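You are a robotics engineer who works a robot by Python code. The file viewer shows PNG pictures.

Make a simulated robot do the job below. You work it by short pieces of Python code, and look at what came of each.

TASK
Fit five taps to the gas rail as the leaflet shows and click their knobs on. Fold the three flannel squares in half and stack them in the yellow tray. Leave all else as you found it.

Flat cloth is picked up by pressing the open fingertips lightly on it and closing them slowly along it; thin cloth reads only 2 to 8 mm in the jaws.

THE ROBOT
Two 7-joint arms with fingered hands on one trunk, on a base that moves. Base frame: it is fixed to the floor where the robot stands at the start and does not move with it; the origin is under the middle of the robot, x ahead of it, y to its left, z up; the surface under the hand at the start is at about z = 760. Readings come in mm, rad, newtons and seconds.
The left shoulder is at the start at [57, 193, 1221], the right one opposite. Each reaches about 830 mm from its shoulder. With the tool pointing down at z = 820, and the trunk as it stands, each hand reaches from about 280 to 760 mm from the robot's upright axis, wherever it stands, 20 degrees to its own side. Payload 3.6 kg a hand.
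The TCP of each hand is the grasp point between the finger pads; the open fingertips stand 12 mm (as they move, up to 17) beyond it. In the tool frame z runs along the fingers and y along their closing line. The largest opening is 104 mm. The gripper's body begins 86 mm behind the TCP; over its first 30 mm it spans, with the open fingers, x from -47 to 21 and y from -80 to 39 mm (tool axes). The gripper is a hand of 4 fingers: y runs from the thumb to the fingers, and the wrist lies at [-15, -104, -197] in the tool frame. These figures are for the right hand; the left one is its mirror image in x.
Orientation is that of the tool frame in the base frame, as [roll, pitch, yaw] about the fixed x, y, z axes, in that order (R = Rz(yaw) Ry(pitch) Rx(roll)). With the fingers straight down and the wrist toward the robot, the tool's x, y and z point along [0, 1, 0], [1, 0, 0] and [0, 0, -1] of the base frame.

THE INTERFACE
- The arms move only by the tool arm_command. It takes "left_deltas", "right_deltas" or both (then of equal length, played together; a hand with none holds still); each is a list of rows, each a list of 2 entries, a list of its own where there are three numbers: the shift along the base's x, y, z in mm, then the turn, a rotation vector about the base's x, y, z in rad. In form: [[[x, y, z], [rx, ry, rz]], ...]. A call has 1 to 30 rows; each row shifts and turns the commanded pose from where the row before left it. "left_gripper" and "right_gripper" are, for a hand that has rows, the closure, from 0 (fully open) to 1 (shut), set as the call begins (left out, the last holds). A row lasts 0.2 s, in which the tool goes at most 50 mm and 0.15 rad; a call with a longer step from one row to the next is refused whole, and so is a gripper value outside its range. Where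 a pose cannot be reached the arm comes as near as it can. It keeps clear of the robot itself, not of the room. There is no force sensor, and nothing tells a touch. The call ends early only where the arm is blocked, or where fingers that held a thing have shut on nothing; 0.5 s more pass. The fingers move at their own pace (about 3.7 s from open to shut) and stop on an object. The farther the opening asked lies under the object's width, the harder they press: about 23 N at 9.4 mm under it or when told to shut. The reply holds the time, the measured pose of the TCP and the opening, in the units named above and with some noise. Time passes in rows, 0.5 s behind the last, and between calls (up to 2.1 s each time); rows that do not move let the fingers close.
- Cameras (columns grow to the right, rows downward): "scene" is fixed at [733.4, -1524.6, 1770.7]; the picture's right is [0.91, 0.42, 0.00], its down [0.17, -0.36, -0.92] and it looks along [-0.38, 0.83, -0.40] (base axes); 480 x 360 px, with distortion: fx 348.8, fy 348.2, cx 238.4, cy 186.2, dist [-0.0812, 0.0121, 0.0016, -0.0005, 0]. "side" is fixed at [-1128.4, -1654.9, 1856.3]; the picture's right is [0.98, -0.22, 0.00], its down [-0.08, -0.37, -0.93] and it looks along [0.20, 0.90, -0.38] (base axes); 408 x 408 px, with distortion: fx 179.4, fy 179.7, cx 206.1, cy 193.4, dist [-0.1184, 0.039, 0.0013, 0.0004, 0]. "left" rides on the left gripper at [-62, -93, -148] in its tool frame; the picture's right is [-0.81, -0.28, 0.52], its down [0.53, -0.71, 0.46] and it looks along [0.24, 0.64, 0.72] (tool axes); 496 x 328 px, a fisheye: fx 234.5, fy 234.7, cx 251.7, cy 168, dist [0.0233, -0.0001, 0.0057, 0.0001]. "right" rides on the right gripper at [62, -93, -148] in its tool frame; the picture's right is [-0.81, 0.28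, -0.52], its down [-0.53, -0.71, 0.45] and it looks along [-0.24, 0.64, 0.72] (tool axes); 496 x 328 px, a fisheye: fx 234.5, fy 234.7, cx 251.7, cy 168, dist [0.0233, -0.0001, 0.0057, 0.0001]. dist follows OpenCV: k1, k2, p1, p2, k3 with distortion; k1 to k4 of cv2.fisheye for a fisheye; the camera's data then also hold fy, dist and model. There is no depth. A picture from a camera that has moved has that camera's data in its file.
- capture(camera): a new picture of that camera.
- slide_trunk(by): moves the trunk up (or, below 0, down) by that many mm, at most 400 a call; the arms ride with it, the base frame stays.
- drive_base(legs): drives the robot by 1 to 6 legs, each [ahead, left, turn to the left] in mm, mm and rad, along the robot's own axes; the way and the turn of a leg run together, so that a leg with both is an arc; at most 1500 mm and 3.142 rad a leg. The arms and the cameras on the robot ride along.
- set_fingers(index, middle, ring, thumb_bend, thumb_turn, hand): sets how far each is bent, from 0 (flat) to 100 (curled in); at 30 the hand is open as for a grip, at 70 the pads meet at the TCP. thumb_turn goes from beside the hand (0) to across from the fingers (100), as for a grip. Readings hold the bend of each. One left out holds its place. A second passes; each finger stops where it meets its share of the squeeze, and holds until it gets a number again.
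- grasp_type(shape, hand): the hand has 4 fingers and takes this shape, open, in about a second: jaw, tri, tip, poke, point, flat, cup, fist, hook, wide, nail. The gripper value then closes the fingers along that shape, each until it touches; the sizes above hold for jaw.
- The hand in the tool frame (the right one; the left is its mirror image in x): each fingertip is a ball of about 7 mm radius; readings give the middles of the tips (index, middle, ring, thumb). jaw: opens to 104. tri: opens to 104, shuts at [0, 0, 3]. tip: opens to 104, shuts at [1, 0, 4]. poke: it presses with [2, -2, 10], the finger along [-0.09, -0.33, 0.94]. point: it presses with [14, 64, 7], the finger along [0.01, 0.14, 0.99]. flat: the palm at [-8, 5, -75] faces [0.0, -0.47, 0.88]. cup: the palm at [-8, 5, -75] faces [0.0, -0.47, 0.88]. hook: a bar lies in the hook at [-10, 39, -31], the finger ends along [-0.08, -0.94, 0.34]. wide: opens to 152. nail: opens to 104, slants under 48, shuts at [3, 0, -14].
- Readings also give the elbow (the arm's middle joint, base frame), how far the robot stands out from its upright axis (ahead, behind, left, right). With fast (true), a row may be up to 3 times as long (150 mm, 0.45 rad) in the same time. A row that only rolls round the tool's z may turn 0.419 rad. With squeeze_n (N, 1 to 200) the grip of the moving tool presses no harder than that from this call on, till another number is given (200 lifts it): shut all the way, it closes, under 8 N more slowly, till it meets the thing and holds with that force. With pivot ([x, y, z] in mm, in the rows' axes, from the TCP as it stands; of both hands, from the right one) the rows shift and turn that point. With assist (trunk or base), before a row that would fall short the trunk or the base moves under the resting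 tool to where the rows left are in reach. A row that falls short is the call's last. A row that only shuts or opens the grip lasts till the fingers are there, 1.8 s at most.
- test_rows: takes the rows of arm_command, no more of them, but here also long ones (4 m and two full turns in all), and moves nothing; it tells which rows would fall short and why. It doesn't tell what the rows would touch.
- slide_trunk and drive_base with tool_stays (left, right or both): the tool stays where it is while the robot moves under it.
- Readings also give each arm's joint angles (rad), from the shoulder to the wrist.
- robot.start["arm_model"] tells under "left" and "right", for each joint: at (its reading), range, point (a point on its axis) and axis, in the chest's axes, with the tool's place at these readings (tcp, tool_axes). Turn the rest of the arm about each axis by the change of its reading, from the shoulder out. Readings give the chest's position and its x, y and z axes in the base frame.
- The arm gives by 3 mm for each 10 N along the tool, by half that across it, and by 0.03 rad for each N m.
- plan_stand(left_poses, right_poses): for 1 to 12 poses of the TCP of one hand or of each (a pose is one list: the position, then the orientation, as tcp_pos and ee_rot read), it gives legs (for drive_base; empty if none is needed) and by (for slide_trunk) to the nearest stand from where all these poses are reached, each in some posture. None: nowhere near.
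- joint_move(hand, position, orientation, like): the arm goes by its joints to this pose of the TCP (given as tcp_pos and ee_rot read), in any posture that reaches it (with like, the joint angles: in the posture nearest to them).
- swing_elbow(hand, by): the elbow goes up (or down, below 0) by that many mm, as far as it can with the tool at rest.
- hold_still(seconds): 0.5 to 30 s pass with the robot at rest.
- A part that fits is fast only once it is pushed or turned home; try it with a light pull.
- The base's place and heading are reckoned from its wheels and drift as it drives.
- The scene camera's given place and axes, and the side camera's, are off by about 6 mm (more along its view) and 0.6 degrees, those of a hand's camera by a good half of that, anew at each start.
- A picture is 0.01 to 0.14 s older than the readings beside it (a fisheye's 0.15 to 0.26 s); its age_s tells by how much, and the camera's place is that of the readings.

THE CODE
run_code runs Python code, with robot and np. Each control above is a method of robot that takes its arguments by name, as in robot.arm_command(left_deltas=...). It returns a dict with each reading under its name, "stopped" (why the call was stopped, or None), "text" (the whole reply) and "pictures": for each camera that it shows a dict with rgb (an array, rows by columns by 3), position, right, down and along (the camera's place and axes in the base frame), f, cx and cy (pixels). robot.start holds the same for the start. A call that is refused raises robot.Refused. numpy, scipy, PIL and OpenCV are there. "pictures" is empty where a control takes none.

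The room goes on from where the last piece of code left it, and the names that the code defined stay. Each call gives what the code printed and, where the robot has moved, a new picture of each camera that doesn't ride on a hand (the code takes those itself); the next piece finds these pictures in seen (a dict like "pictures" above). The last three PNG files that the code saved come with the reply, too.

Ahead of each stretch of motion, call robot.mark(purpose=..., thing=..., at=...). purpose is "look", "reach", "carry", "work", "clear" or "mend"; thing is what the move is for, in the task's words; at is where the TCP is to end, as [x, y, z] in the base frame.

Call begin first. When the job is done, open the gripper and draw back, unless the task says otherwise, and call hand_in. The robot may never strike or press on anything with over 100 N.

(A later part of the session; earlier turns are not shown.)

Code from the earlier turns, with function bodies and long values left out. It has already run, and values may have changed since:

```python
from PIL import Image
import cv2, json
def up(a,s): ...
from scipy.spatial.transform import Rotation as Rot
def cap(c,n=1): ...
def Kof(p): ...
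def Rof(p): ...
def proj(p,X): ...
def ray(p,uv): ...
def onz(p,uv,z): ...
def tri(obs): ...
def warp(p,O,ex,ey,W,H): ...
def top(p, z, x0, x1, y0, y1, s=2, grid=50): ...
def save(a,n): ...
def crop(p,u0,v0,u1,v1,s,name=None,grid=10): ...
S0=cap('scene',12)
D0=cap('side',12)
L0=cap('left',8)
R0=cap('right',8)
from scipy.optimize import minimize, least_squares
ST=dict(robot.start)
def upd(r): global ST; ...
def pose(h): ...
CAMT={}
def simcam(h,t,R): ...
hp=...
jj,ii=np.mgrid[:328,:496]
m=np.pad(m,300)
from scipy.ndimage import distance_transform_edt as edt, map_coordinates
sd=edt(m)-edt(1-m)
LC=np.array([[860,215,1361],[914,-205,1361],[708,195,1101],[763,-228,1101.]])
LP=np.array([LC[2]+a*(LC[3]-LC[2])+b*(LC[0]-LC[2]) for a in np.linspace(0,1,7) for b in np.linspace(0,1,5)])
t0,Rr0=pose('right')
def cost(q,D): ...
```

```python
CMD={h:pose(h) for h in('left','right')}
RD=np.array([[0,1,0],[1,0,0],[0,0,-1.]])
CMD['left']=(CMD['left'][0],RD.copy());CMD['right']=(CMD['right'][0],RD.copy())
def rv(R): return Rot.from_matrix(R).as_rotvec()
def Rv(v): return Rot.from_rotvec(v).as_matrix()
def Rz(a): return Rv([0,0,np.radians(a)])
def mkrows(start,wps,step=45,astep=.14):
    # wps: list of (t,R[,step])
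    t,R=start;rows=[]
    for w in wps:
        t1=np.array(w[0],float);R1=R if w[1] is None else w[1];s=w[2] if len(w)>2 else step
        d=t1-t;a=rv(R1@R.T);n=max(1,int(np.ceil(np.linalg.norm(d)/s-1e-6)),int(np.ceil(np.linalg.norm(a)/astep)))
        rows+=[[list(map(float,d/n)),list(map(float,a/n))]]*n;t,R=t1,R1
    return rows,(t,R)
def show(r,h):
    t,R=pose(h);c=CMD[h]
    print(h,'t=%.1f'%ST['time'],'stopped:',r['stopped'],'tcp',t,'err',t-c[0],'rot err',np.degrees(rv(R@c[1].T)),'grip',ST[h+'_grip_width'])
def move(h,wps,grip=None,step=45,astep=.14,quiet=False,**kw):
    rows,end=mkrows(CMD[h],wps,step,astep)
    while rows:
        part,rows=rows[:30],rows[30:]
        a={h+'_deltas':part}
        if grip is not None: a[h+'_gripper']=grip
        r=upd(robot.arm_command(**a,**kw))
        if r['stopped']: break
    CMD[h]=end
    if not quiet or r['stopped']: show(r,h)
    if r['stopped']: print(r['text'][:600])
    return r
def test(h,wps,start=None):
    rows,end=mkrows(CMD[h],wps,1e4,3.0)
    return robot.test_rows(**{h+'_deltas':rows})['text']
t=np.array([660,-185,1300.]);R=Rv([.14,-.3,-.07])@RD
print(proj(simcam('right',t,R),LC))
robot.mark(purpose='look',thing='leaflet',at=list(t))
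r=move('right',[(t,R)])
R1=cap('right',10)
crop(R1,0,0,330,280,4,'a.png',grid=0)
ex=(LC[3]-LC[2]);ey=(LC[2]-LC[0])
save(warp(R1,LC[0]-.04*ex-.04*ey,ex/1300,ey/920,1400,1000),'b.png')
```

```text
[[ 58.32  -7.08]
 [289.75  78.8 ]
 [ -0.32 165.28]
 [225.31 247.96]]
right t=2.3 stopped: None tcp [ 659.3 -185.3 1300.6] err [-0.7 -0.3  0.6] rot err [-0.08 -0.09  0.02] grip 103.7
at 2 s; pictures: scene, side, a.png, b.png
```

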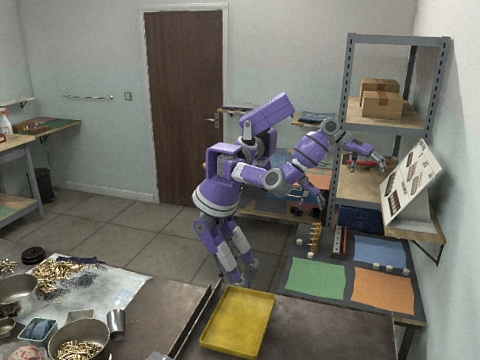

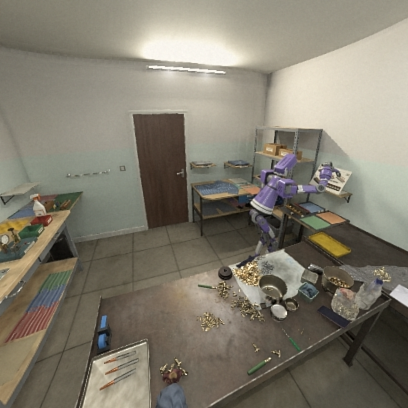

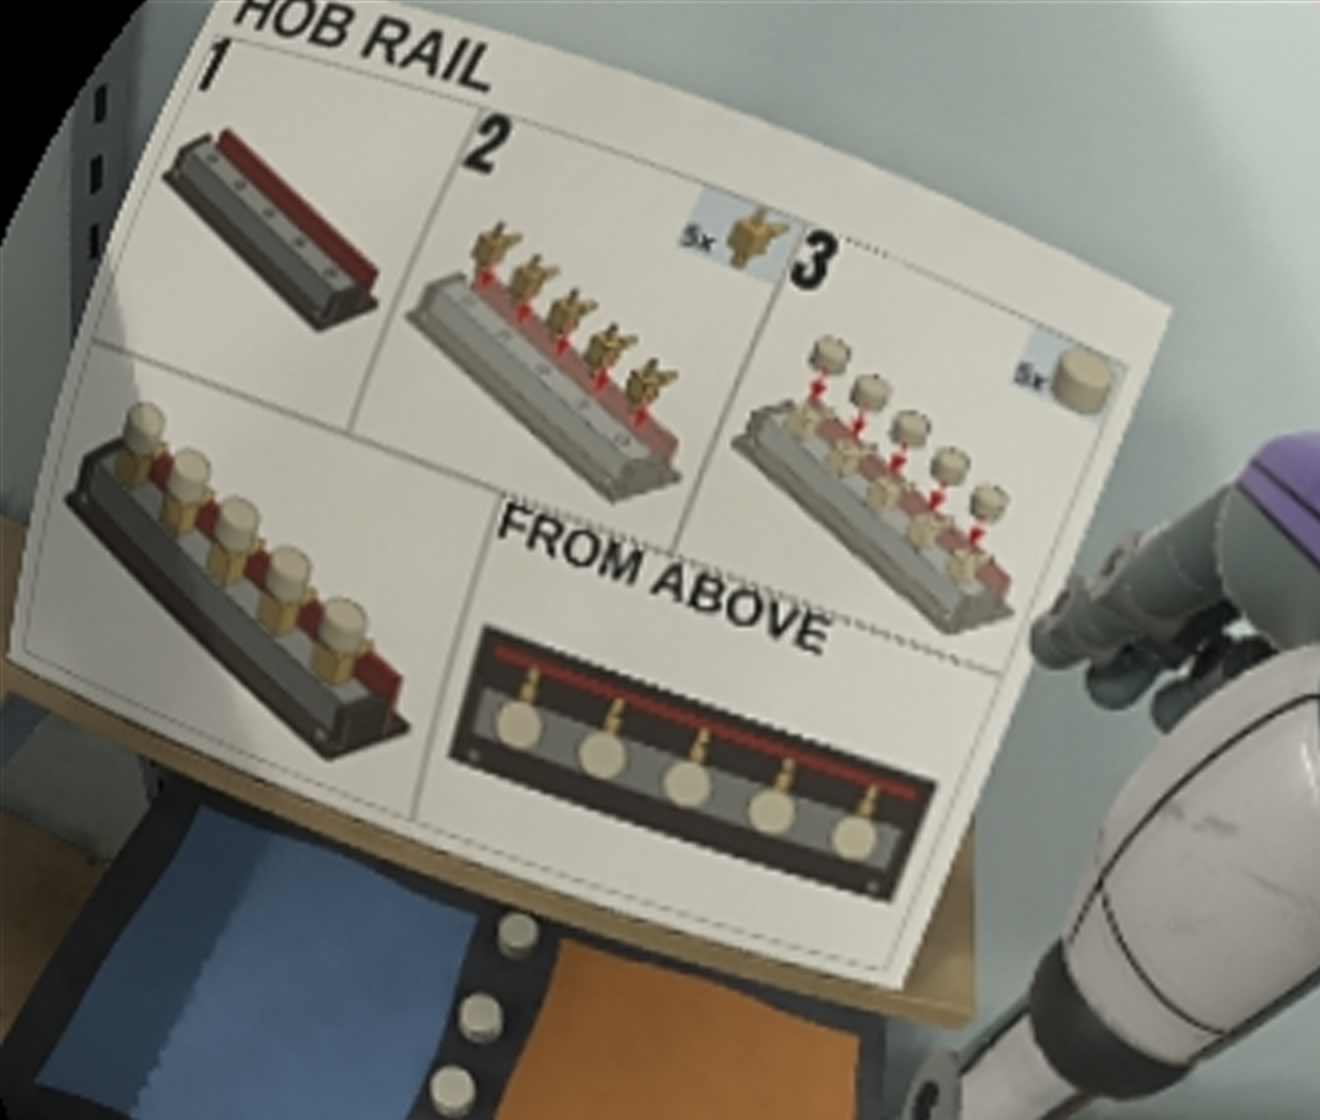

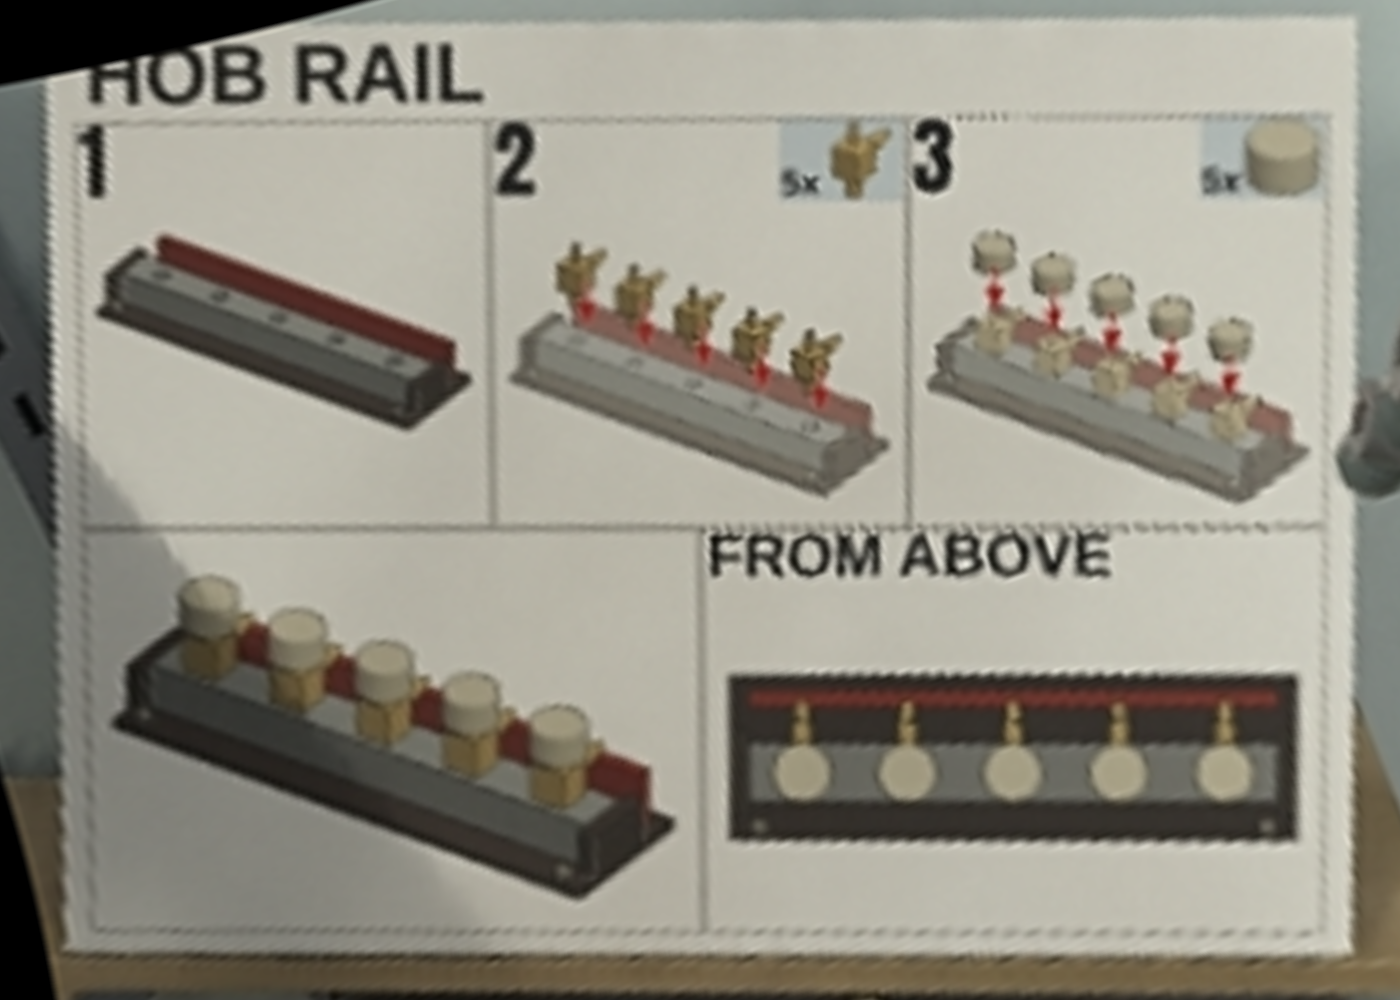

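```python
R1b=cap('right',20)
a=warp(R1b,LC[0]+ex*(500/1300-.04)+ey*(110/920-.04),ex/3900,ey/2760,1260,1200)
save(a,'a.png')
save(warp(R1b,LC[0]+ex*(700/1300-.04)+ey*(650/920-.04),ex/2600,ey/1840,1260,440),'b.png')
# holes
hl=[(344.4,79.4),(320.6,98.6),(294.9,118.9),(268.8,140.2)]
hr=[(140.6,133.7),(114.7,120.5),(90.5,107.9),(68.4,95.8),(47.8,84.6)]
for a,b in zip(hl,hr): print('hole',tri([(L0,a),(R0,b)]))
tl=[(394,99.5),(364.8,124),(332,151.2),(297.6,178.2),(264.5,206.3)]
tr=[(109,178.6),(80.2,160.5),(51.5,144),(26.5,129),(3.5,115)]
for a,b in zip(tl,tr): print('spindle',tri([(L0,a),(R0,b)]))
for a,b in zip([(414.5,125.5),(387,151.5),(354.5,179),(318.5,206.5),(283.2,232.5)],[(100.4,204.5),(69.5,188),(41,171.5),(15.7,155.5)]): print('nozzle',tri([(L0,a),(R0,b)]))
print('knob',tri([(L0,(426.2,99.5)),(R0,(140.2,209.8))]),tri([(L0,(415.8,179)),(R0,(60.2,221))]))
print('cloth',tri([(L0,(363.4,57.2)),(R0,(186.3,146.2))]),tri([(L0,(346,52)),(R0,(191.2,129.4))]))
save(cap('right',1)['rgb'].repeat(2,0).repeat(2,1),'c.png')
```

```text
hole (array([564.54,   8.03, 794.92]), [array([1.4, 0.9]), array([ 0.2, -1.5])])
hole (array([554.77,  61.12, 797.57]), [array([1.3, 0.8]), array([ 0.2, -1.4])])
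hole (array([546.02, 113.34, 799.82]), [array([1.4, 0.9]), array([ 0.2, -1.4])])
hole (array([538.36, 165.1 , 800.93]), [array([1.2, 0.7]), array([ 0.1, -1.2])])
spindle (array([452.09,  -5.37, 823.77]), [array([3.2, 2.1]), array([ 0.6, -3.3])])
spindle (array([447.72,  46.65, 823.59]), [array([2.3, 1.6]), array([ 0.4, -2.4])])
spindle (array([439.42,  99.5 , 826.46]), [array([2.1, 1.5]), array([ 0.4, -2.1])])
spindle (array([431.47, 149.87, 829.48]), [array([2.1, 1.5]), array([ 0.3, -2. ])])
spindle (array([421.62, 199.21, 832.63]), [array([1.2, 0.8]), array([ 0.2, -1.1])])
nozzle (array([420.12, -11.73, 797.57]), [array([3.2, 2.2]), array([ 0.7, -3.3])])
nozzle (array([411.63,  41.24, 800.61]), [array([2.8, 2.1]), array([ 0.6, -2.8])])
nozzle (array([403.61,  93.8 , 803.91]), [array([2.8, 2.2]), array([ 0.6, -2.8])])
nozzle (array([396.39, 145.78, 806.73]), [array([3. , 2.3]), array([ 0.6, -2.9])])
knob (array([452.86, -66.02, 780.26]), [array([2.5, 1.7]), array([ 0.5, -2.7])]) (array([367.32,  28.82, 782.8 ]), [array([3.5, 2.8]), array([ 0.9, -3.6])])
cloth (array([625.27, -72.31, 760.12]), [array([1.6, 1. ]), array([ 0.3, -1.7])]) (array([671.47, -60.33, 758.67]), [array([1.1, 0.7]), array([ 0.2, -1.2])])
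at 2 s; pictures: a.png, b.png, c.png
```

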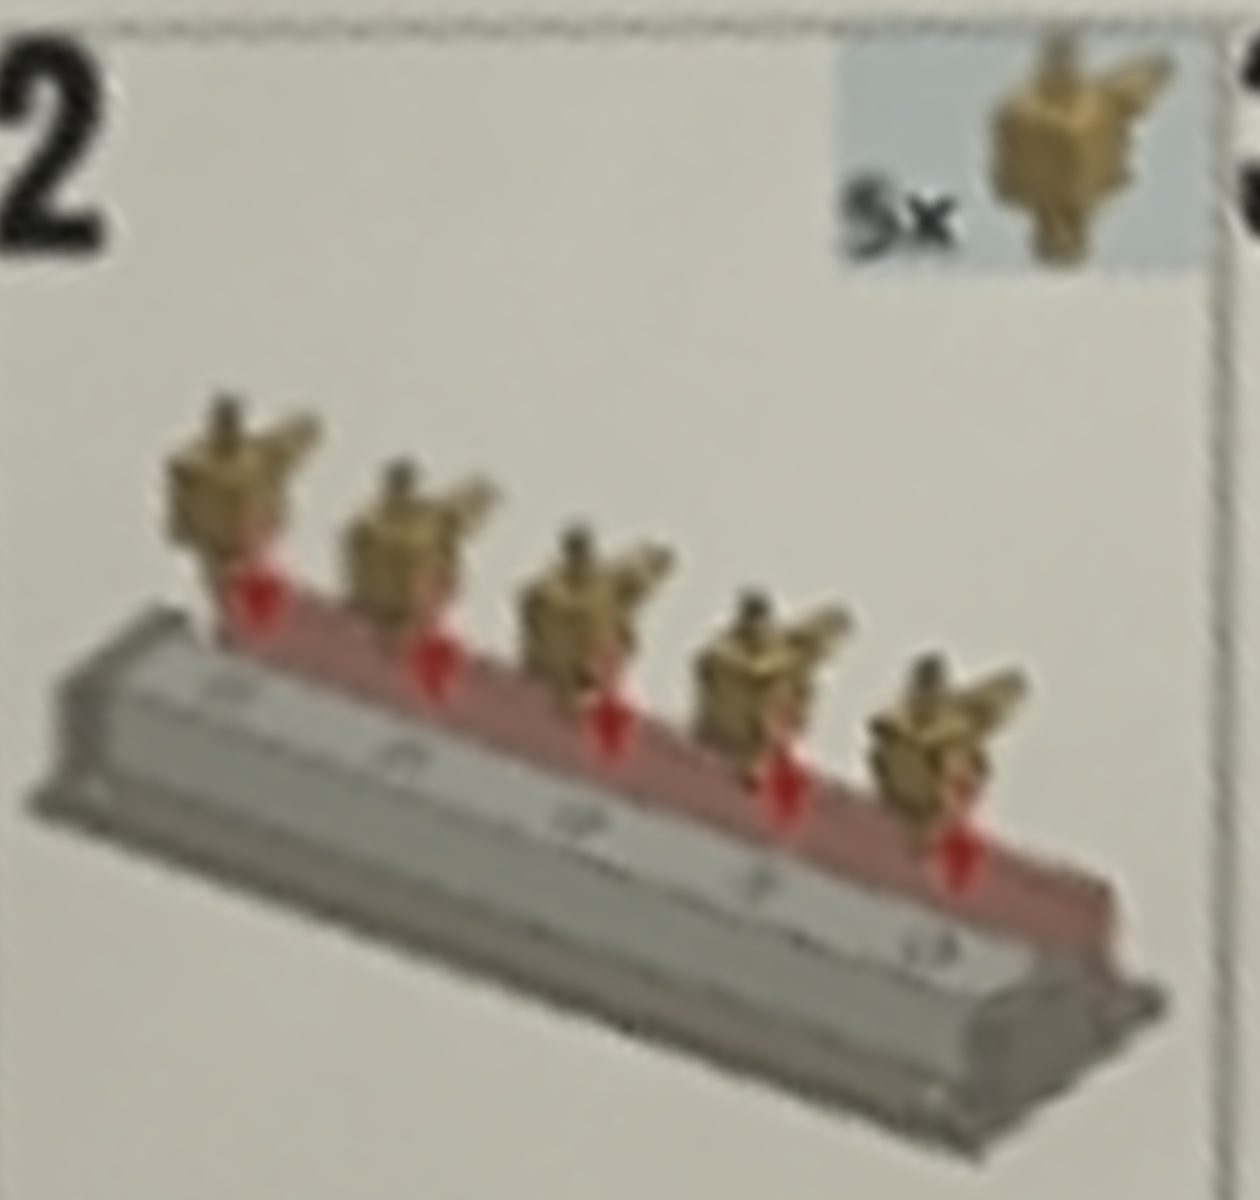

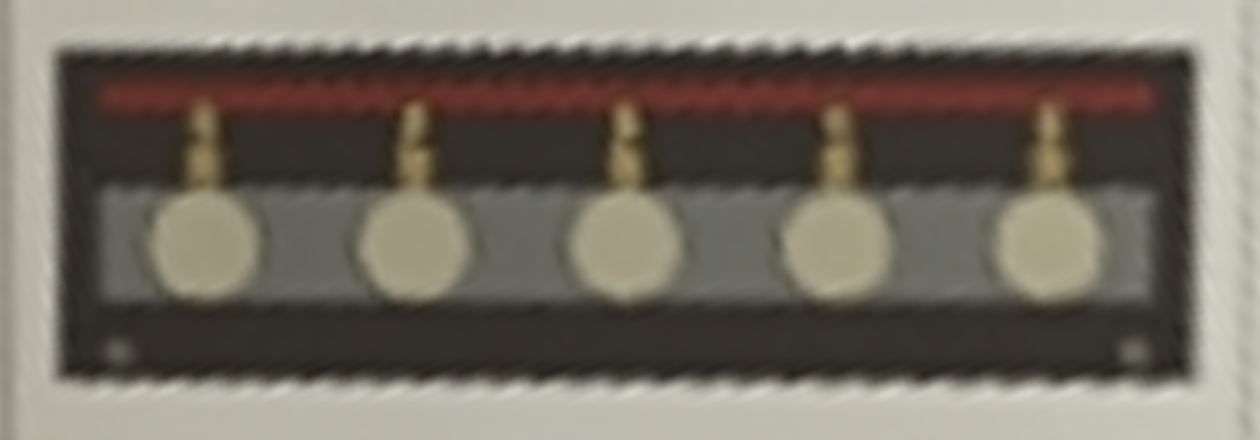

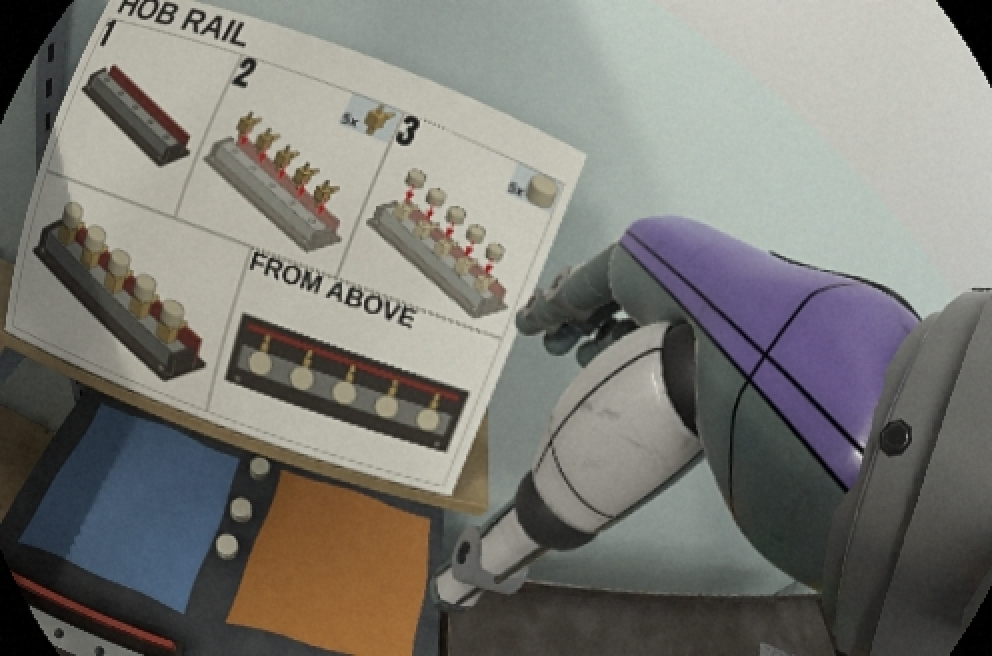

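```python
L1=cap('left',10);S1=cap('scene',10);D1=cap('side',10)
crop(L1,0,0,280,328,3.5,'a.png',20)
crop(S1,300,20,460,260,4.5,'b.png',10)
crop(R0,0,0,150,160,6,'c.png',10)
```

```text
at 2 s; pictures: a.png, b.png, c.png
```

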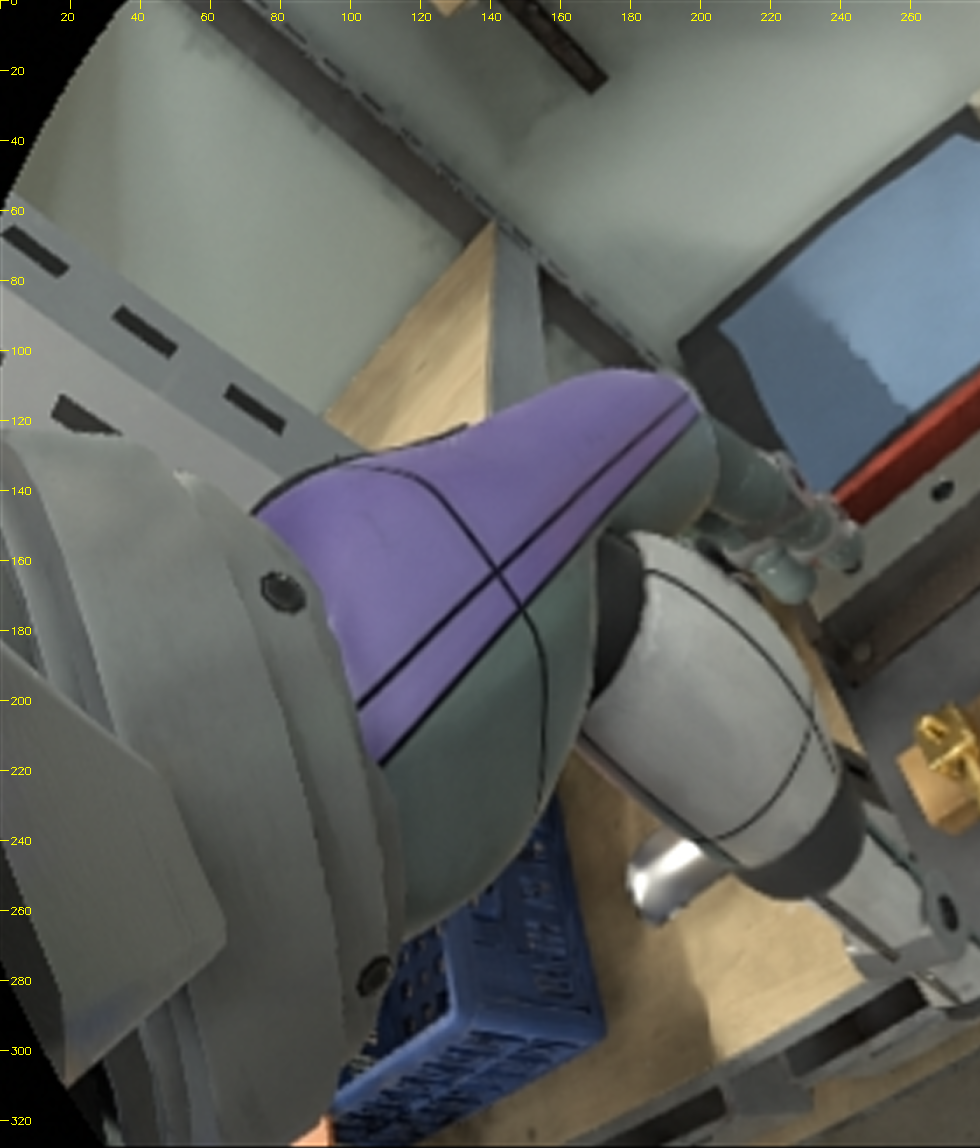

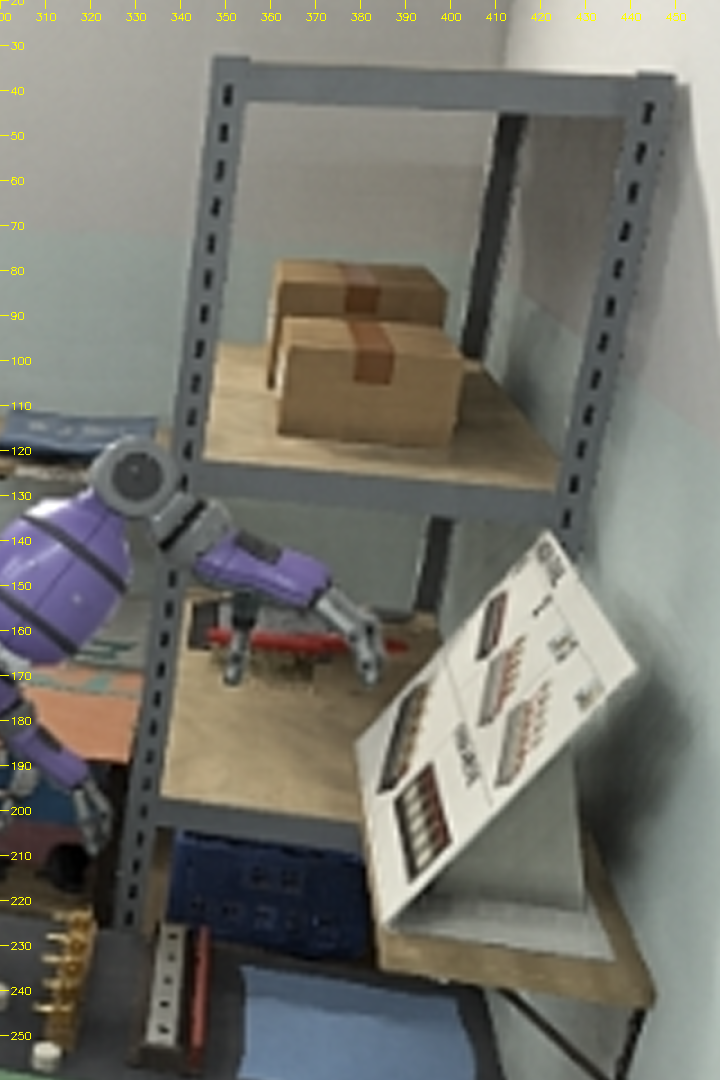

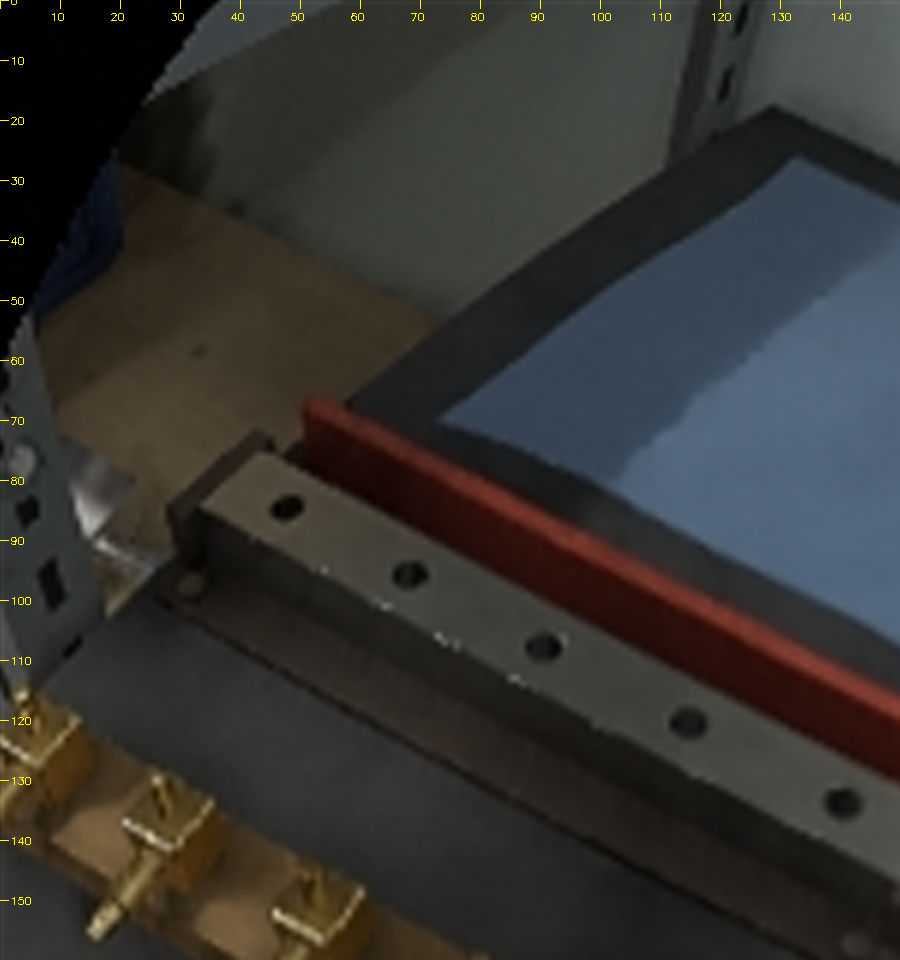

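```python
def vert(obs):
    A=[];b=[]
    for p,uv in obs:
        v=ray(p,uv)[:2];v/=np.linalg.norm(v);n=np.array([-v[1],v[0]]);A.append(n);b.append(n@p['position'][:2])
    x=np.linalg.lstsq(np.array(A),np.array(b),rcond=None)[0];return x,np.array(A)@x-b
print('corner',vert([(L1,(2,83)),(L1,(78,134)),(S1,(347.2,34)),(S1,(325.5,222))]))
print('far edge',vert([(L1,(4,55)),(L1,(100,124)),(S1,(355,34)),(S1,(331,222)),(R0,(17,102)),(R0,(6,55))]))
def onv(p,uv,xy):
    v=ray(p,uv);s=np.linalg.norm(np.array(xy)-p['position'][:2])/np.linalg.norm(v[:2]);return p['position']+s*v
print(onv(S1,(335,197),(480,300)),onv(S1,(345,122),(480,300)))
TH=7.2
U=Rz(TH)@np.array([0,1,0.]);V=Rz(TH)@np.array([1,0,0.]);Z=np.array([0,0,1.])
for h in('left','right'):
  for y0 in (90,-90):
    for k in (0,2,4):
        tp=np.array([450,-5,805.])+U*52.5*k; ho=np.array([560,8,815.])+U*52.5*k
        print(h,y0,k,test(h,[(tp+100*Z,Rz(TH+y0)@RD),(tp,None),(tp+50*Z,None),((tp+ho)/2+50*Z,Rz(TH)@RD),(ho+40*Z,Rz(TH-y0)@RD),(ho,None)]).split('\n')[0][:400])
```

```text
corner (array([460.04, 275.45]), array([-0.55,  0.52,  4.91, -4.89]))
far edge (array([490.59, 277.68]), array([ 1.97,  3.06,  9.78, -4.82, -5.48, -3.15]))
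[487.81 301.07 946.07] [ 494.27  301.93 1373.03]
left 90 0 left hand would fall short: row 1 (row 1: joint 6, 7 at its end (1 is at the shoulder); short by 10.0 mm and 0.087 rad; another posture of the arm reaches the last pose; with assist the robot looks for a place from which the rows are in reach)
left 90 2 left hand would fall short: row 1, 2, 3 (row 1: joint 6, 7 at its end (1 is at the shoulder); short by 6.0 mm and 0.105 rad; another posture of the arm reaches the last pose; with assist the robot looks for a place from which the rows are in reach)
left 90 4 every row is in reach
left -90 0 left hand would fall short: row 6 (row 6: joint 2 at its end (1 is at the shoulder); short by 31.0 mm and 0.0 rad; the last pose is in reach with the trunk moved by -150.0 mm; with assist the robot looks for a place from which the rows are in reach)
left -90 2 every row is in reach
left -90 4 every row is in reach
right 90 0 every row is in reach
right 90 2 right hand would fall short: row 5, 6 (row 5: joint 2 at its end (1 is at the shoulder); short by 14.0 mm and 0.367 rad; no clear posture reaches the last pose from here; it does with the base 71.0 mm ahead and 71.0 to the left; it does with the tool turned by [0.419, -0.314, 0.0] rad about the base axes; with assist the robot looks for a place from which the rows are in reach)
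right 90 4 right hand would fall short: row 4, 5, 6 (row 4: the arm would meet the other arm; short by 20.0 mm and 0.559 rad; no clear posture reaches the last pose from here; it does with the base 141.0 mm ahead and 141.0 to the left and the trunk moved by -150.0; with assist the robot looks for a place from which the rows are in reach)
right -90 0 every row is in reach
right -90 2 right hand would fall short: row 2, 3, 4, 5, 6 (row 2: the arm would meet the other arm; short by 66.0 mm and 0.0 rad; another posture of the arm reaches the last pose; with assist the robot looks for a place from which the rows are in reach)
right -90 4 right hand would fall short: row 1, 2, 3, 4, 5, 6 (row 1: joint 2, 6 at its end (1 is at the shoulder); short by 96.0 mm and 0.209 rad; the last pose is in reach with the trunk moved by -50.0 mm; with assist the robot looks for a place from which the rows are in reach)
at 2 s; pictures: scene, side
```

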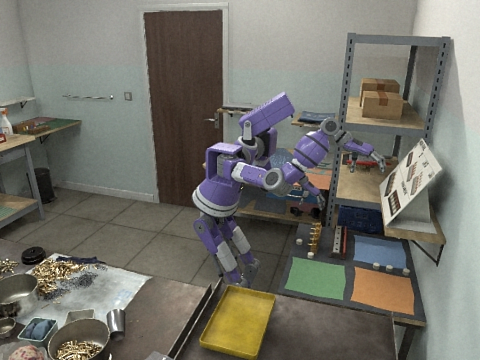

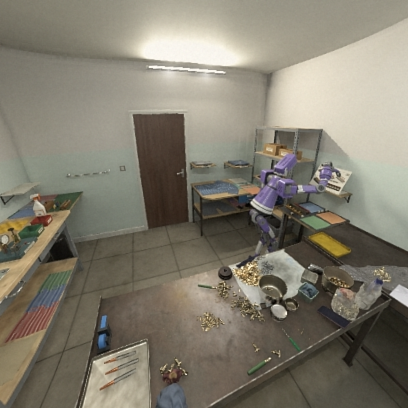

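```python
Lm=dict(L1); Lm['rgb']=cap('left',24)['rgb']
crop(Lm,318,100,402,190,12,'a.png',5)
crop(R0,60,150,130,212,14,'b.png',5)
def VU(v,u,z): return V*v+U*u+Z*z
def toVU(X): X=np.array(X); return np.stack([X@V,X@U,X@Z],-1)
print(toVU([[452,-5,823],[447.7,46.6,823],[439.4,99.5,826],[431.5,150,829],[421.6,199,832],[564.5,8,795],[538.4,165,800]]))
RL=Rz(TH-90)@RD;RR=Rz(TH+90)@RD;RM=Rz(TH)@RD
wp=[]
for k,hh,a,b in [(0,2,RL,RR),(4,1,RR,RL),(1,3,RL,RR),(3,0,RR,RL),(2,4,RL,RR)]:
    tp=VU(447,-60+52.5*k,803);ho=VU(558,-62+52.5*hh,812)
    wp=[(tp+60*Z,a),(tp,None),(tp+60*Z,None),((tp+ho)/2+70*Z,RM),(ho+50*Z,b),(ho,None)]
    print(k,hh,test('left',wp).split('\n')[0][:300])
```

```text
[[447.81 -61.61 823.  ]
 [450.01  -9.88 823.  ]
 [448.41  43.64 826.  ]
 [446.9   94.74 829.  ]
 [443.22 144.59 832.  ]
 [561.05 -62.81 795.  ]
 [554.83  96.22 800.  ]]
0 2 every row is in reach
4 1 every row is in reach
1 3 every row is in reach
3 0 every row is in reach
2 4 every row is in reach
at 2 s; pictures: scene, side, a.png, b.png
```

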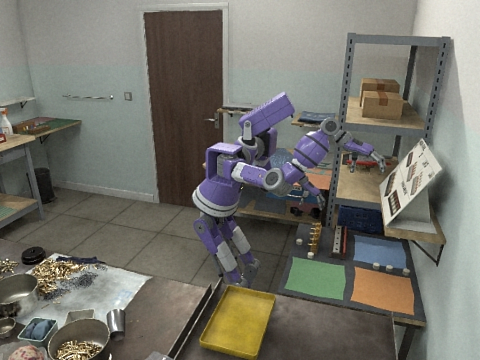

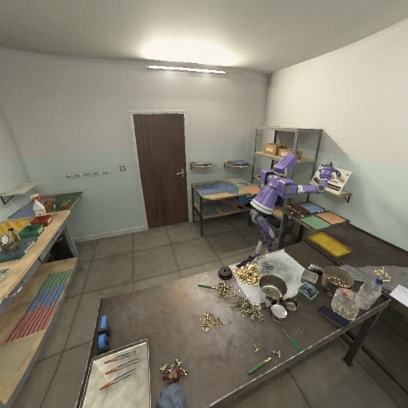

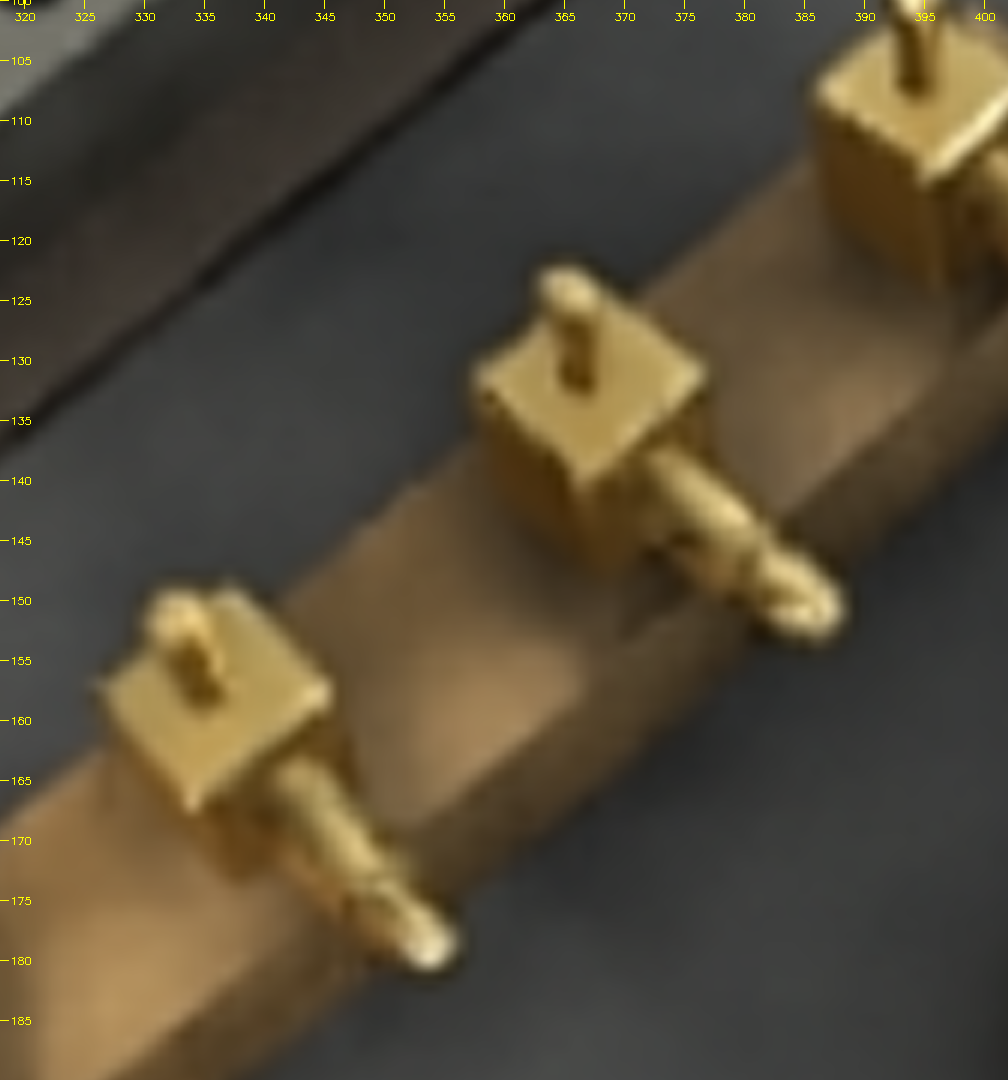

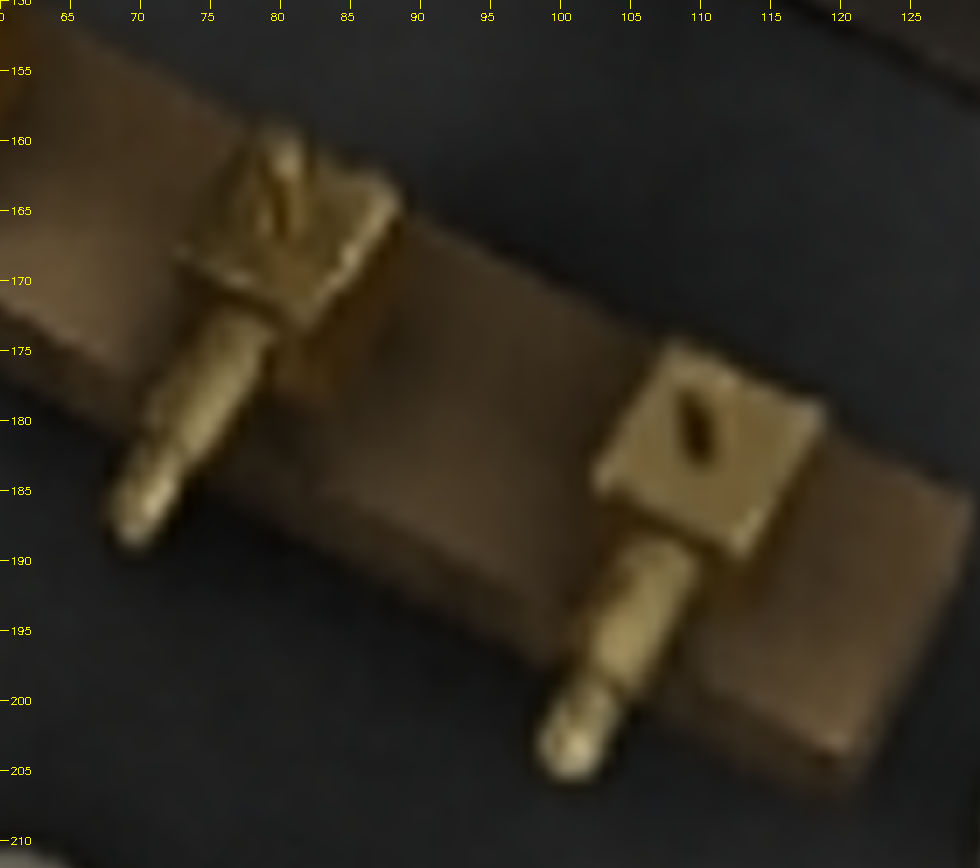

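```python
for uv in [(326.2,157.4),(337,149),(345.6,157.6),(334,167.5)]: print(toVU(onz(Lm,uv,810)))
for uv in [(357.5,131.5),(376.8,131),(366.3,140)]: print(toVU(onz(Lm,uv,810)))
print(onv(Lm,(368.5,147.5),onz(Lm,(366.3,140),810)[:2]))
for uv in [(108,174.3),(119,179),(113,190),(102.3,184.5)]: print(toVU(onz(R0,uv,810)))
robot.mark(purpose='reach',thing='tap 1',at=list(VU(447,-60,803)))
r=upd(robot.grasp_type(shape='tri',hand='left'))
print(ST['left_fingertips'],ST['left_bend'],ST['left_grip_width'])
print(test('right',[((560,-230,1150),None),((440,-260,930),Rz(25)@RD)]))
```

```text
[461.    52.11 810.  ]
[460.6   34.76 810.  ]
[443.09  34.64 810.  ]
[442.58  53.35 810.  ]
[461.29  -0.56 810.  ]
[443.52 -18.01 810.  ]
[443.47   0.25 810.  ]
[439.72  55.32 792.49]
[453.91 -56.1  810.  ]
[455.38 -74.67 810.  ]
[435.28 -74.62 810.  ]
[435.22 -56.31 810.  ]
[[-8.8, 57.9, 3.2], [9.2, 58.9, 3.6], [26.0, -6.9, -50.5], [-0.2, -58.7, 2.2]] [31.0, 30.0, 92.0, 30.0, 97.0] 102.1
every row is in reach
right fingertips at the last pose, as now bent (base frame): [[490.0, -230.0, 927.0], [498.0, -245.0, 926.0], [505.0, -261.0, 930.0], [386.0, -285.0, 928.0]]
at 3 s; pictures: scene, side
```

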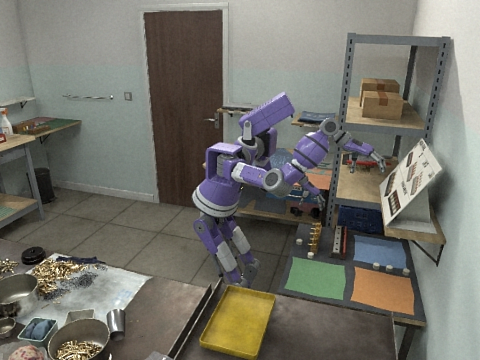

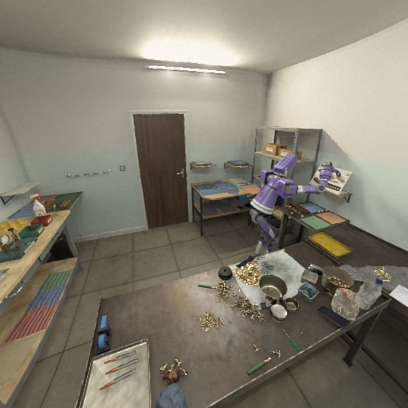

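```python
def resample(start,wps,n):
    rows,end=mkrows(start,wps,3,.01)
    T=[start[0]];Rs=[start[1]]
    for d,a in rows: T.append(T[-1]+d);Rs.append(Rv(a)@Rs[-1])
    idx=np.round(np.linspace(0,len(rows),n+1)).astype(int)
    return [[list(map(float,T[j]-T[i])),list(map(float,rv(Rs[j]@Rs[i].T)))] for i,j in zip(idx[:-1],idx[1:])],end
def move2(lw,rw,lg=None,rg=None,step=40,astep=.125,n=None,**kw):
    if n is None: n=max(len(mkrows(CMD['left'],lw,step,astep)[0]),len(mkrows(CMD['right'],rw,step,astep)[0]))
    a,ea=resample(CMD['left'],lw,n);b,eb=resample(CMD['right'],rw,n)
    g={}
    if lg is not None:g['left_gripper']=lg
    if rg is not None:g['right_gripper']=rg
    for i in range(0,n,30):
        r=upd(robot.arm_command(left_deltas=a[i:i+30],right_deltas=b[i:i+30],**g,**kw))
        if r['stopped']: print(r['text'][:600]);break
    CMD['left']=ea;CMD['right']=eb;show(r,'left');show(r,'right');return r
VIEWS={}
def look(h,name,n=12):
    ps=[];ts=[];Rs=[];fs=[]
    for i in range(n):
        r=upd(robot.capture(camera=h));ps.append(r['pictures'][h])
        if h+'_tcp_pos' in r:
            t,R=pose(h);ts.append(t);Rs.append(R);fs.append(r[h+'_fingertips'])
    p=dict(ps[-1]);p['rgb']=np.clip(np.mean([q['rgb'].astype(float) for q in ps],0)+.5,0,255).astype(np.uint8)
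    for k in ['position','right','down','along']: p[k]=np.mean([q[k] for q in ps],0)
    p['sd']=np.std([q['position'] for q in ps],0)
    p['h']=h;p['cmd']=(CMD[h][0].copy(),CMD[h][1].copy());p['nread']=len(ts)
    if ts: p['t']=np.mean(ts,0);p['R']=Rot.from_matrix(np.array(Rs)).mean().as_matrix();p['tips']=np.mean(fs,0)
    else: p['t'],p['R']=pose(h);p['tips']=np.array(ST[h+'_fingertips'])
    VIEWS[name]=p;return p
robot.mark(purpose='reach',thing='tap 1',at=list(VU(448,-62,860)))
r=move2([(VU(448,-62,860),RL)],[((560,-230,1150),None),((450,-250,930),Rz(25)@RD)],lg=.62)
print(ST['left_fingertips'],ST['left_bend'])
A1=look('left','A1');B1=look('right','B1')
print(A1['sd'],A1['nread'],A1['t'],A1['R'].T@(A1['position']-A1['t']))
crop(A1,0,0,495,327,2.5,'a.png',20);crop(B1,0,0,495,327,2.5,'b.png',20)
```

```text
left t=6.2 stopped: None tcp [451.6  -4.7 860.6] err [-0.64  0.66  0.6 ] rot err [-0.1   0.1   0.08] grip 40.5
right t=6.2 stopped: None tcp [ 449.1 -250.   929.7] err [-0.9  0.  -0.3] rot err [-0.2  -0.12 -0.18] grip 103.7
[[-8.5, 27.1, 4.7], [9.2, 27.3, 3.2], [24.6, -6.8, -55.8], [0.0, -27.6, 3.2]] [55.0, 55.0, 95.0, 53.0, 100.0]
[0. 0. 0.] 0 [451.6  -4.7 860.6] [ -62.03  -91.83 -147.52]
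at 6 s; pictures: scene, side, a.png, b.png
```

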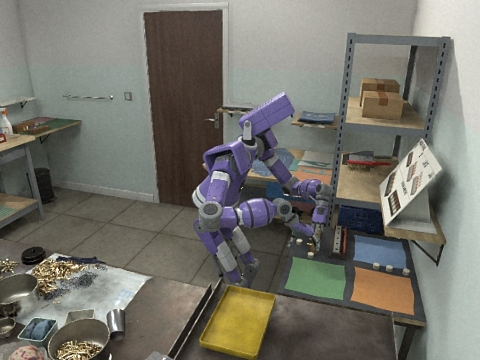

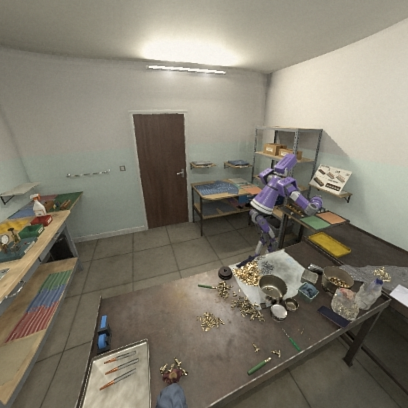

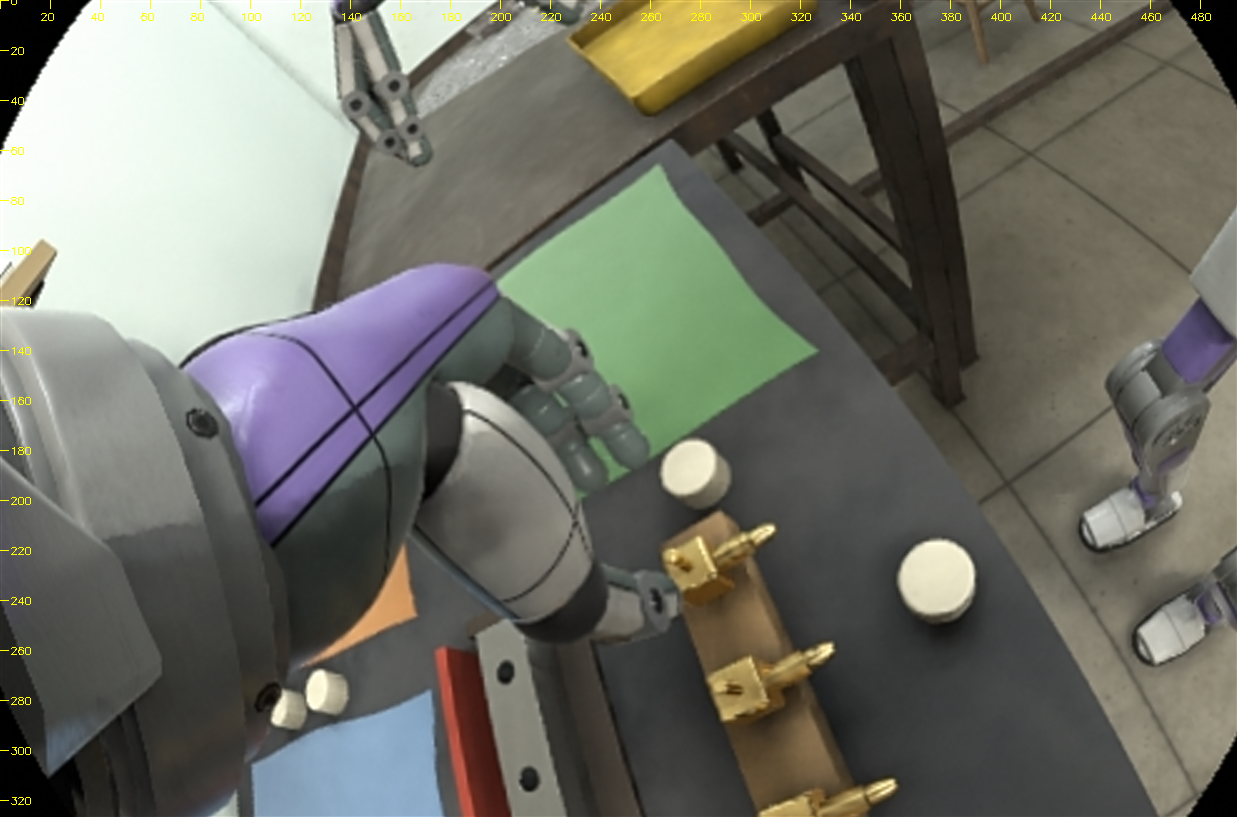

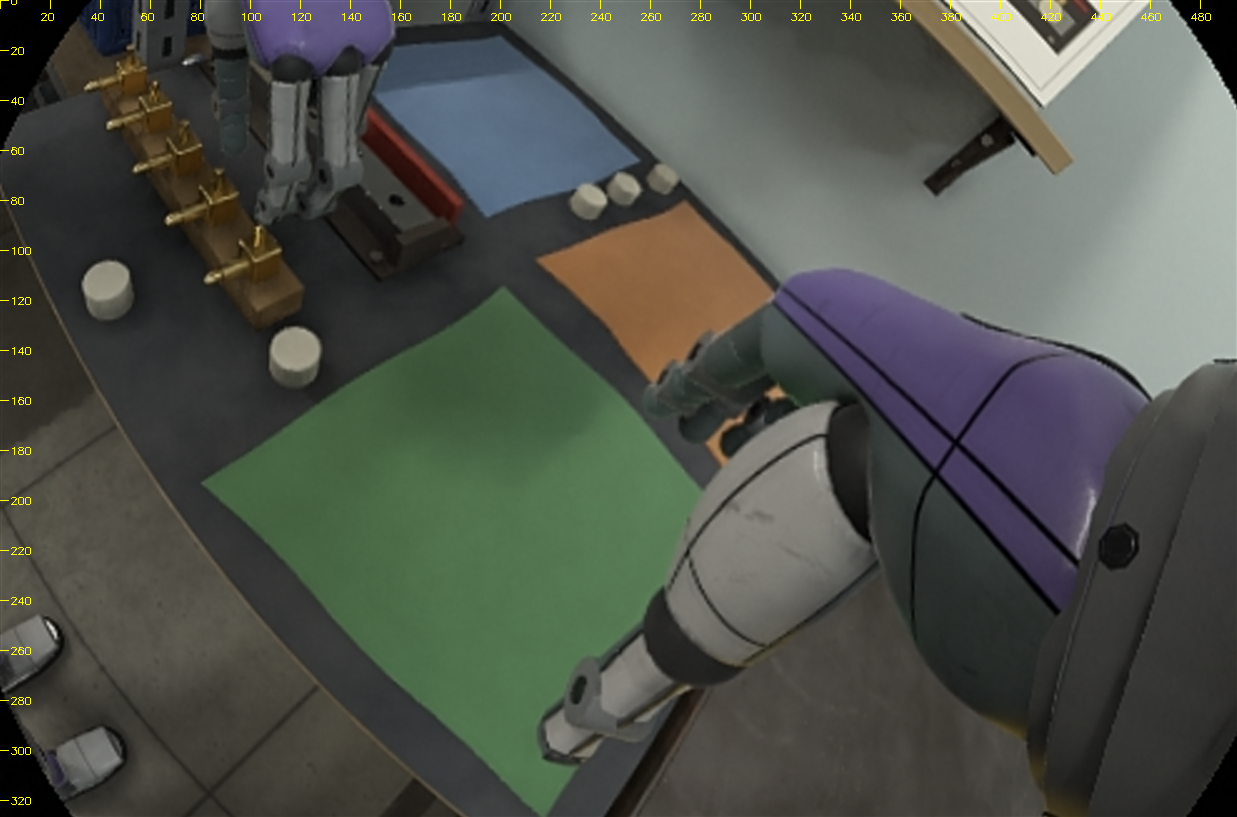

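```python
A1=look('left','A1',24);B1=look('right','B1',24)
crop(A1,230,165,350,327,7,'a.png',10);crop(B1,25,10,200,165,7,'b.png',10);crop(A1,100,240,230,327,9,'c.png',10)
```

```text
at 6 s; pictures: a.png, b.png, c.png
```

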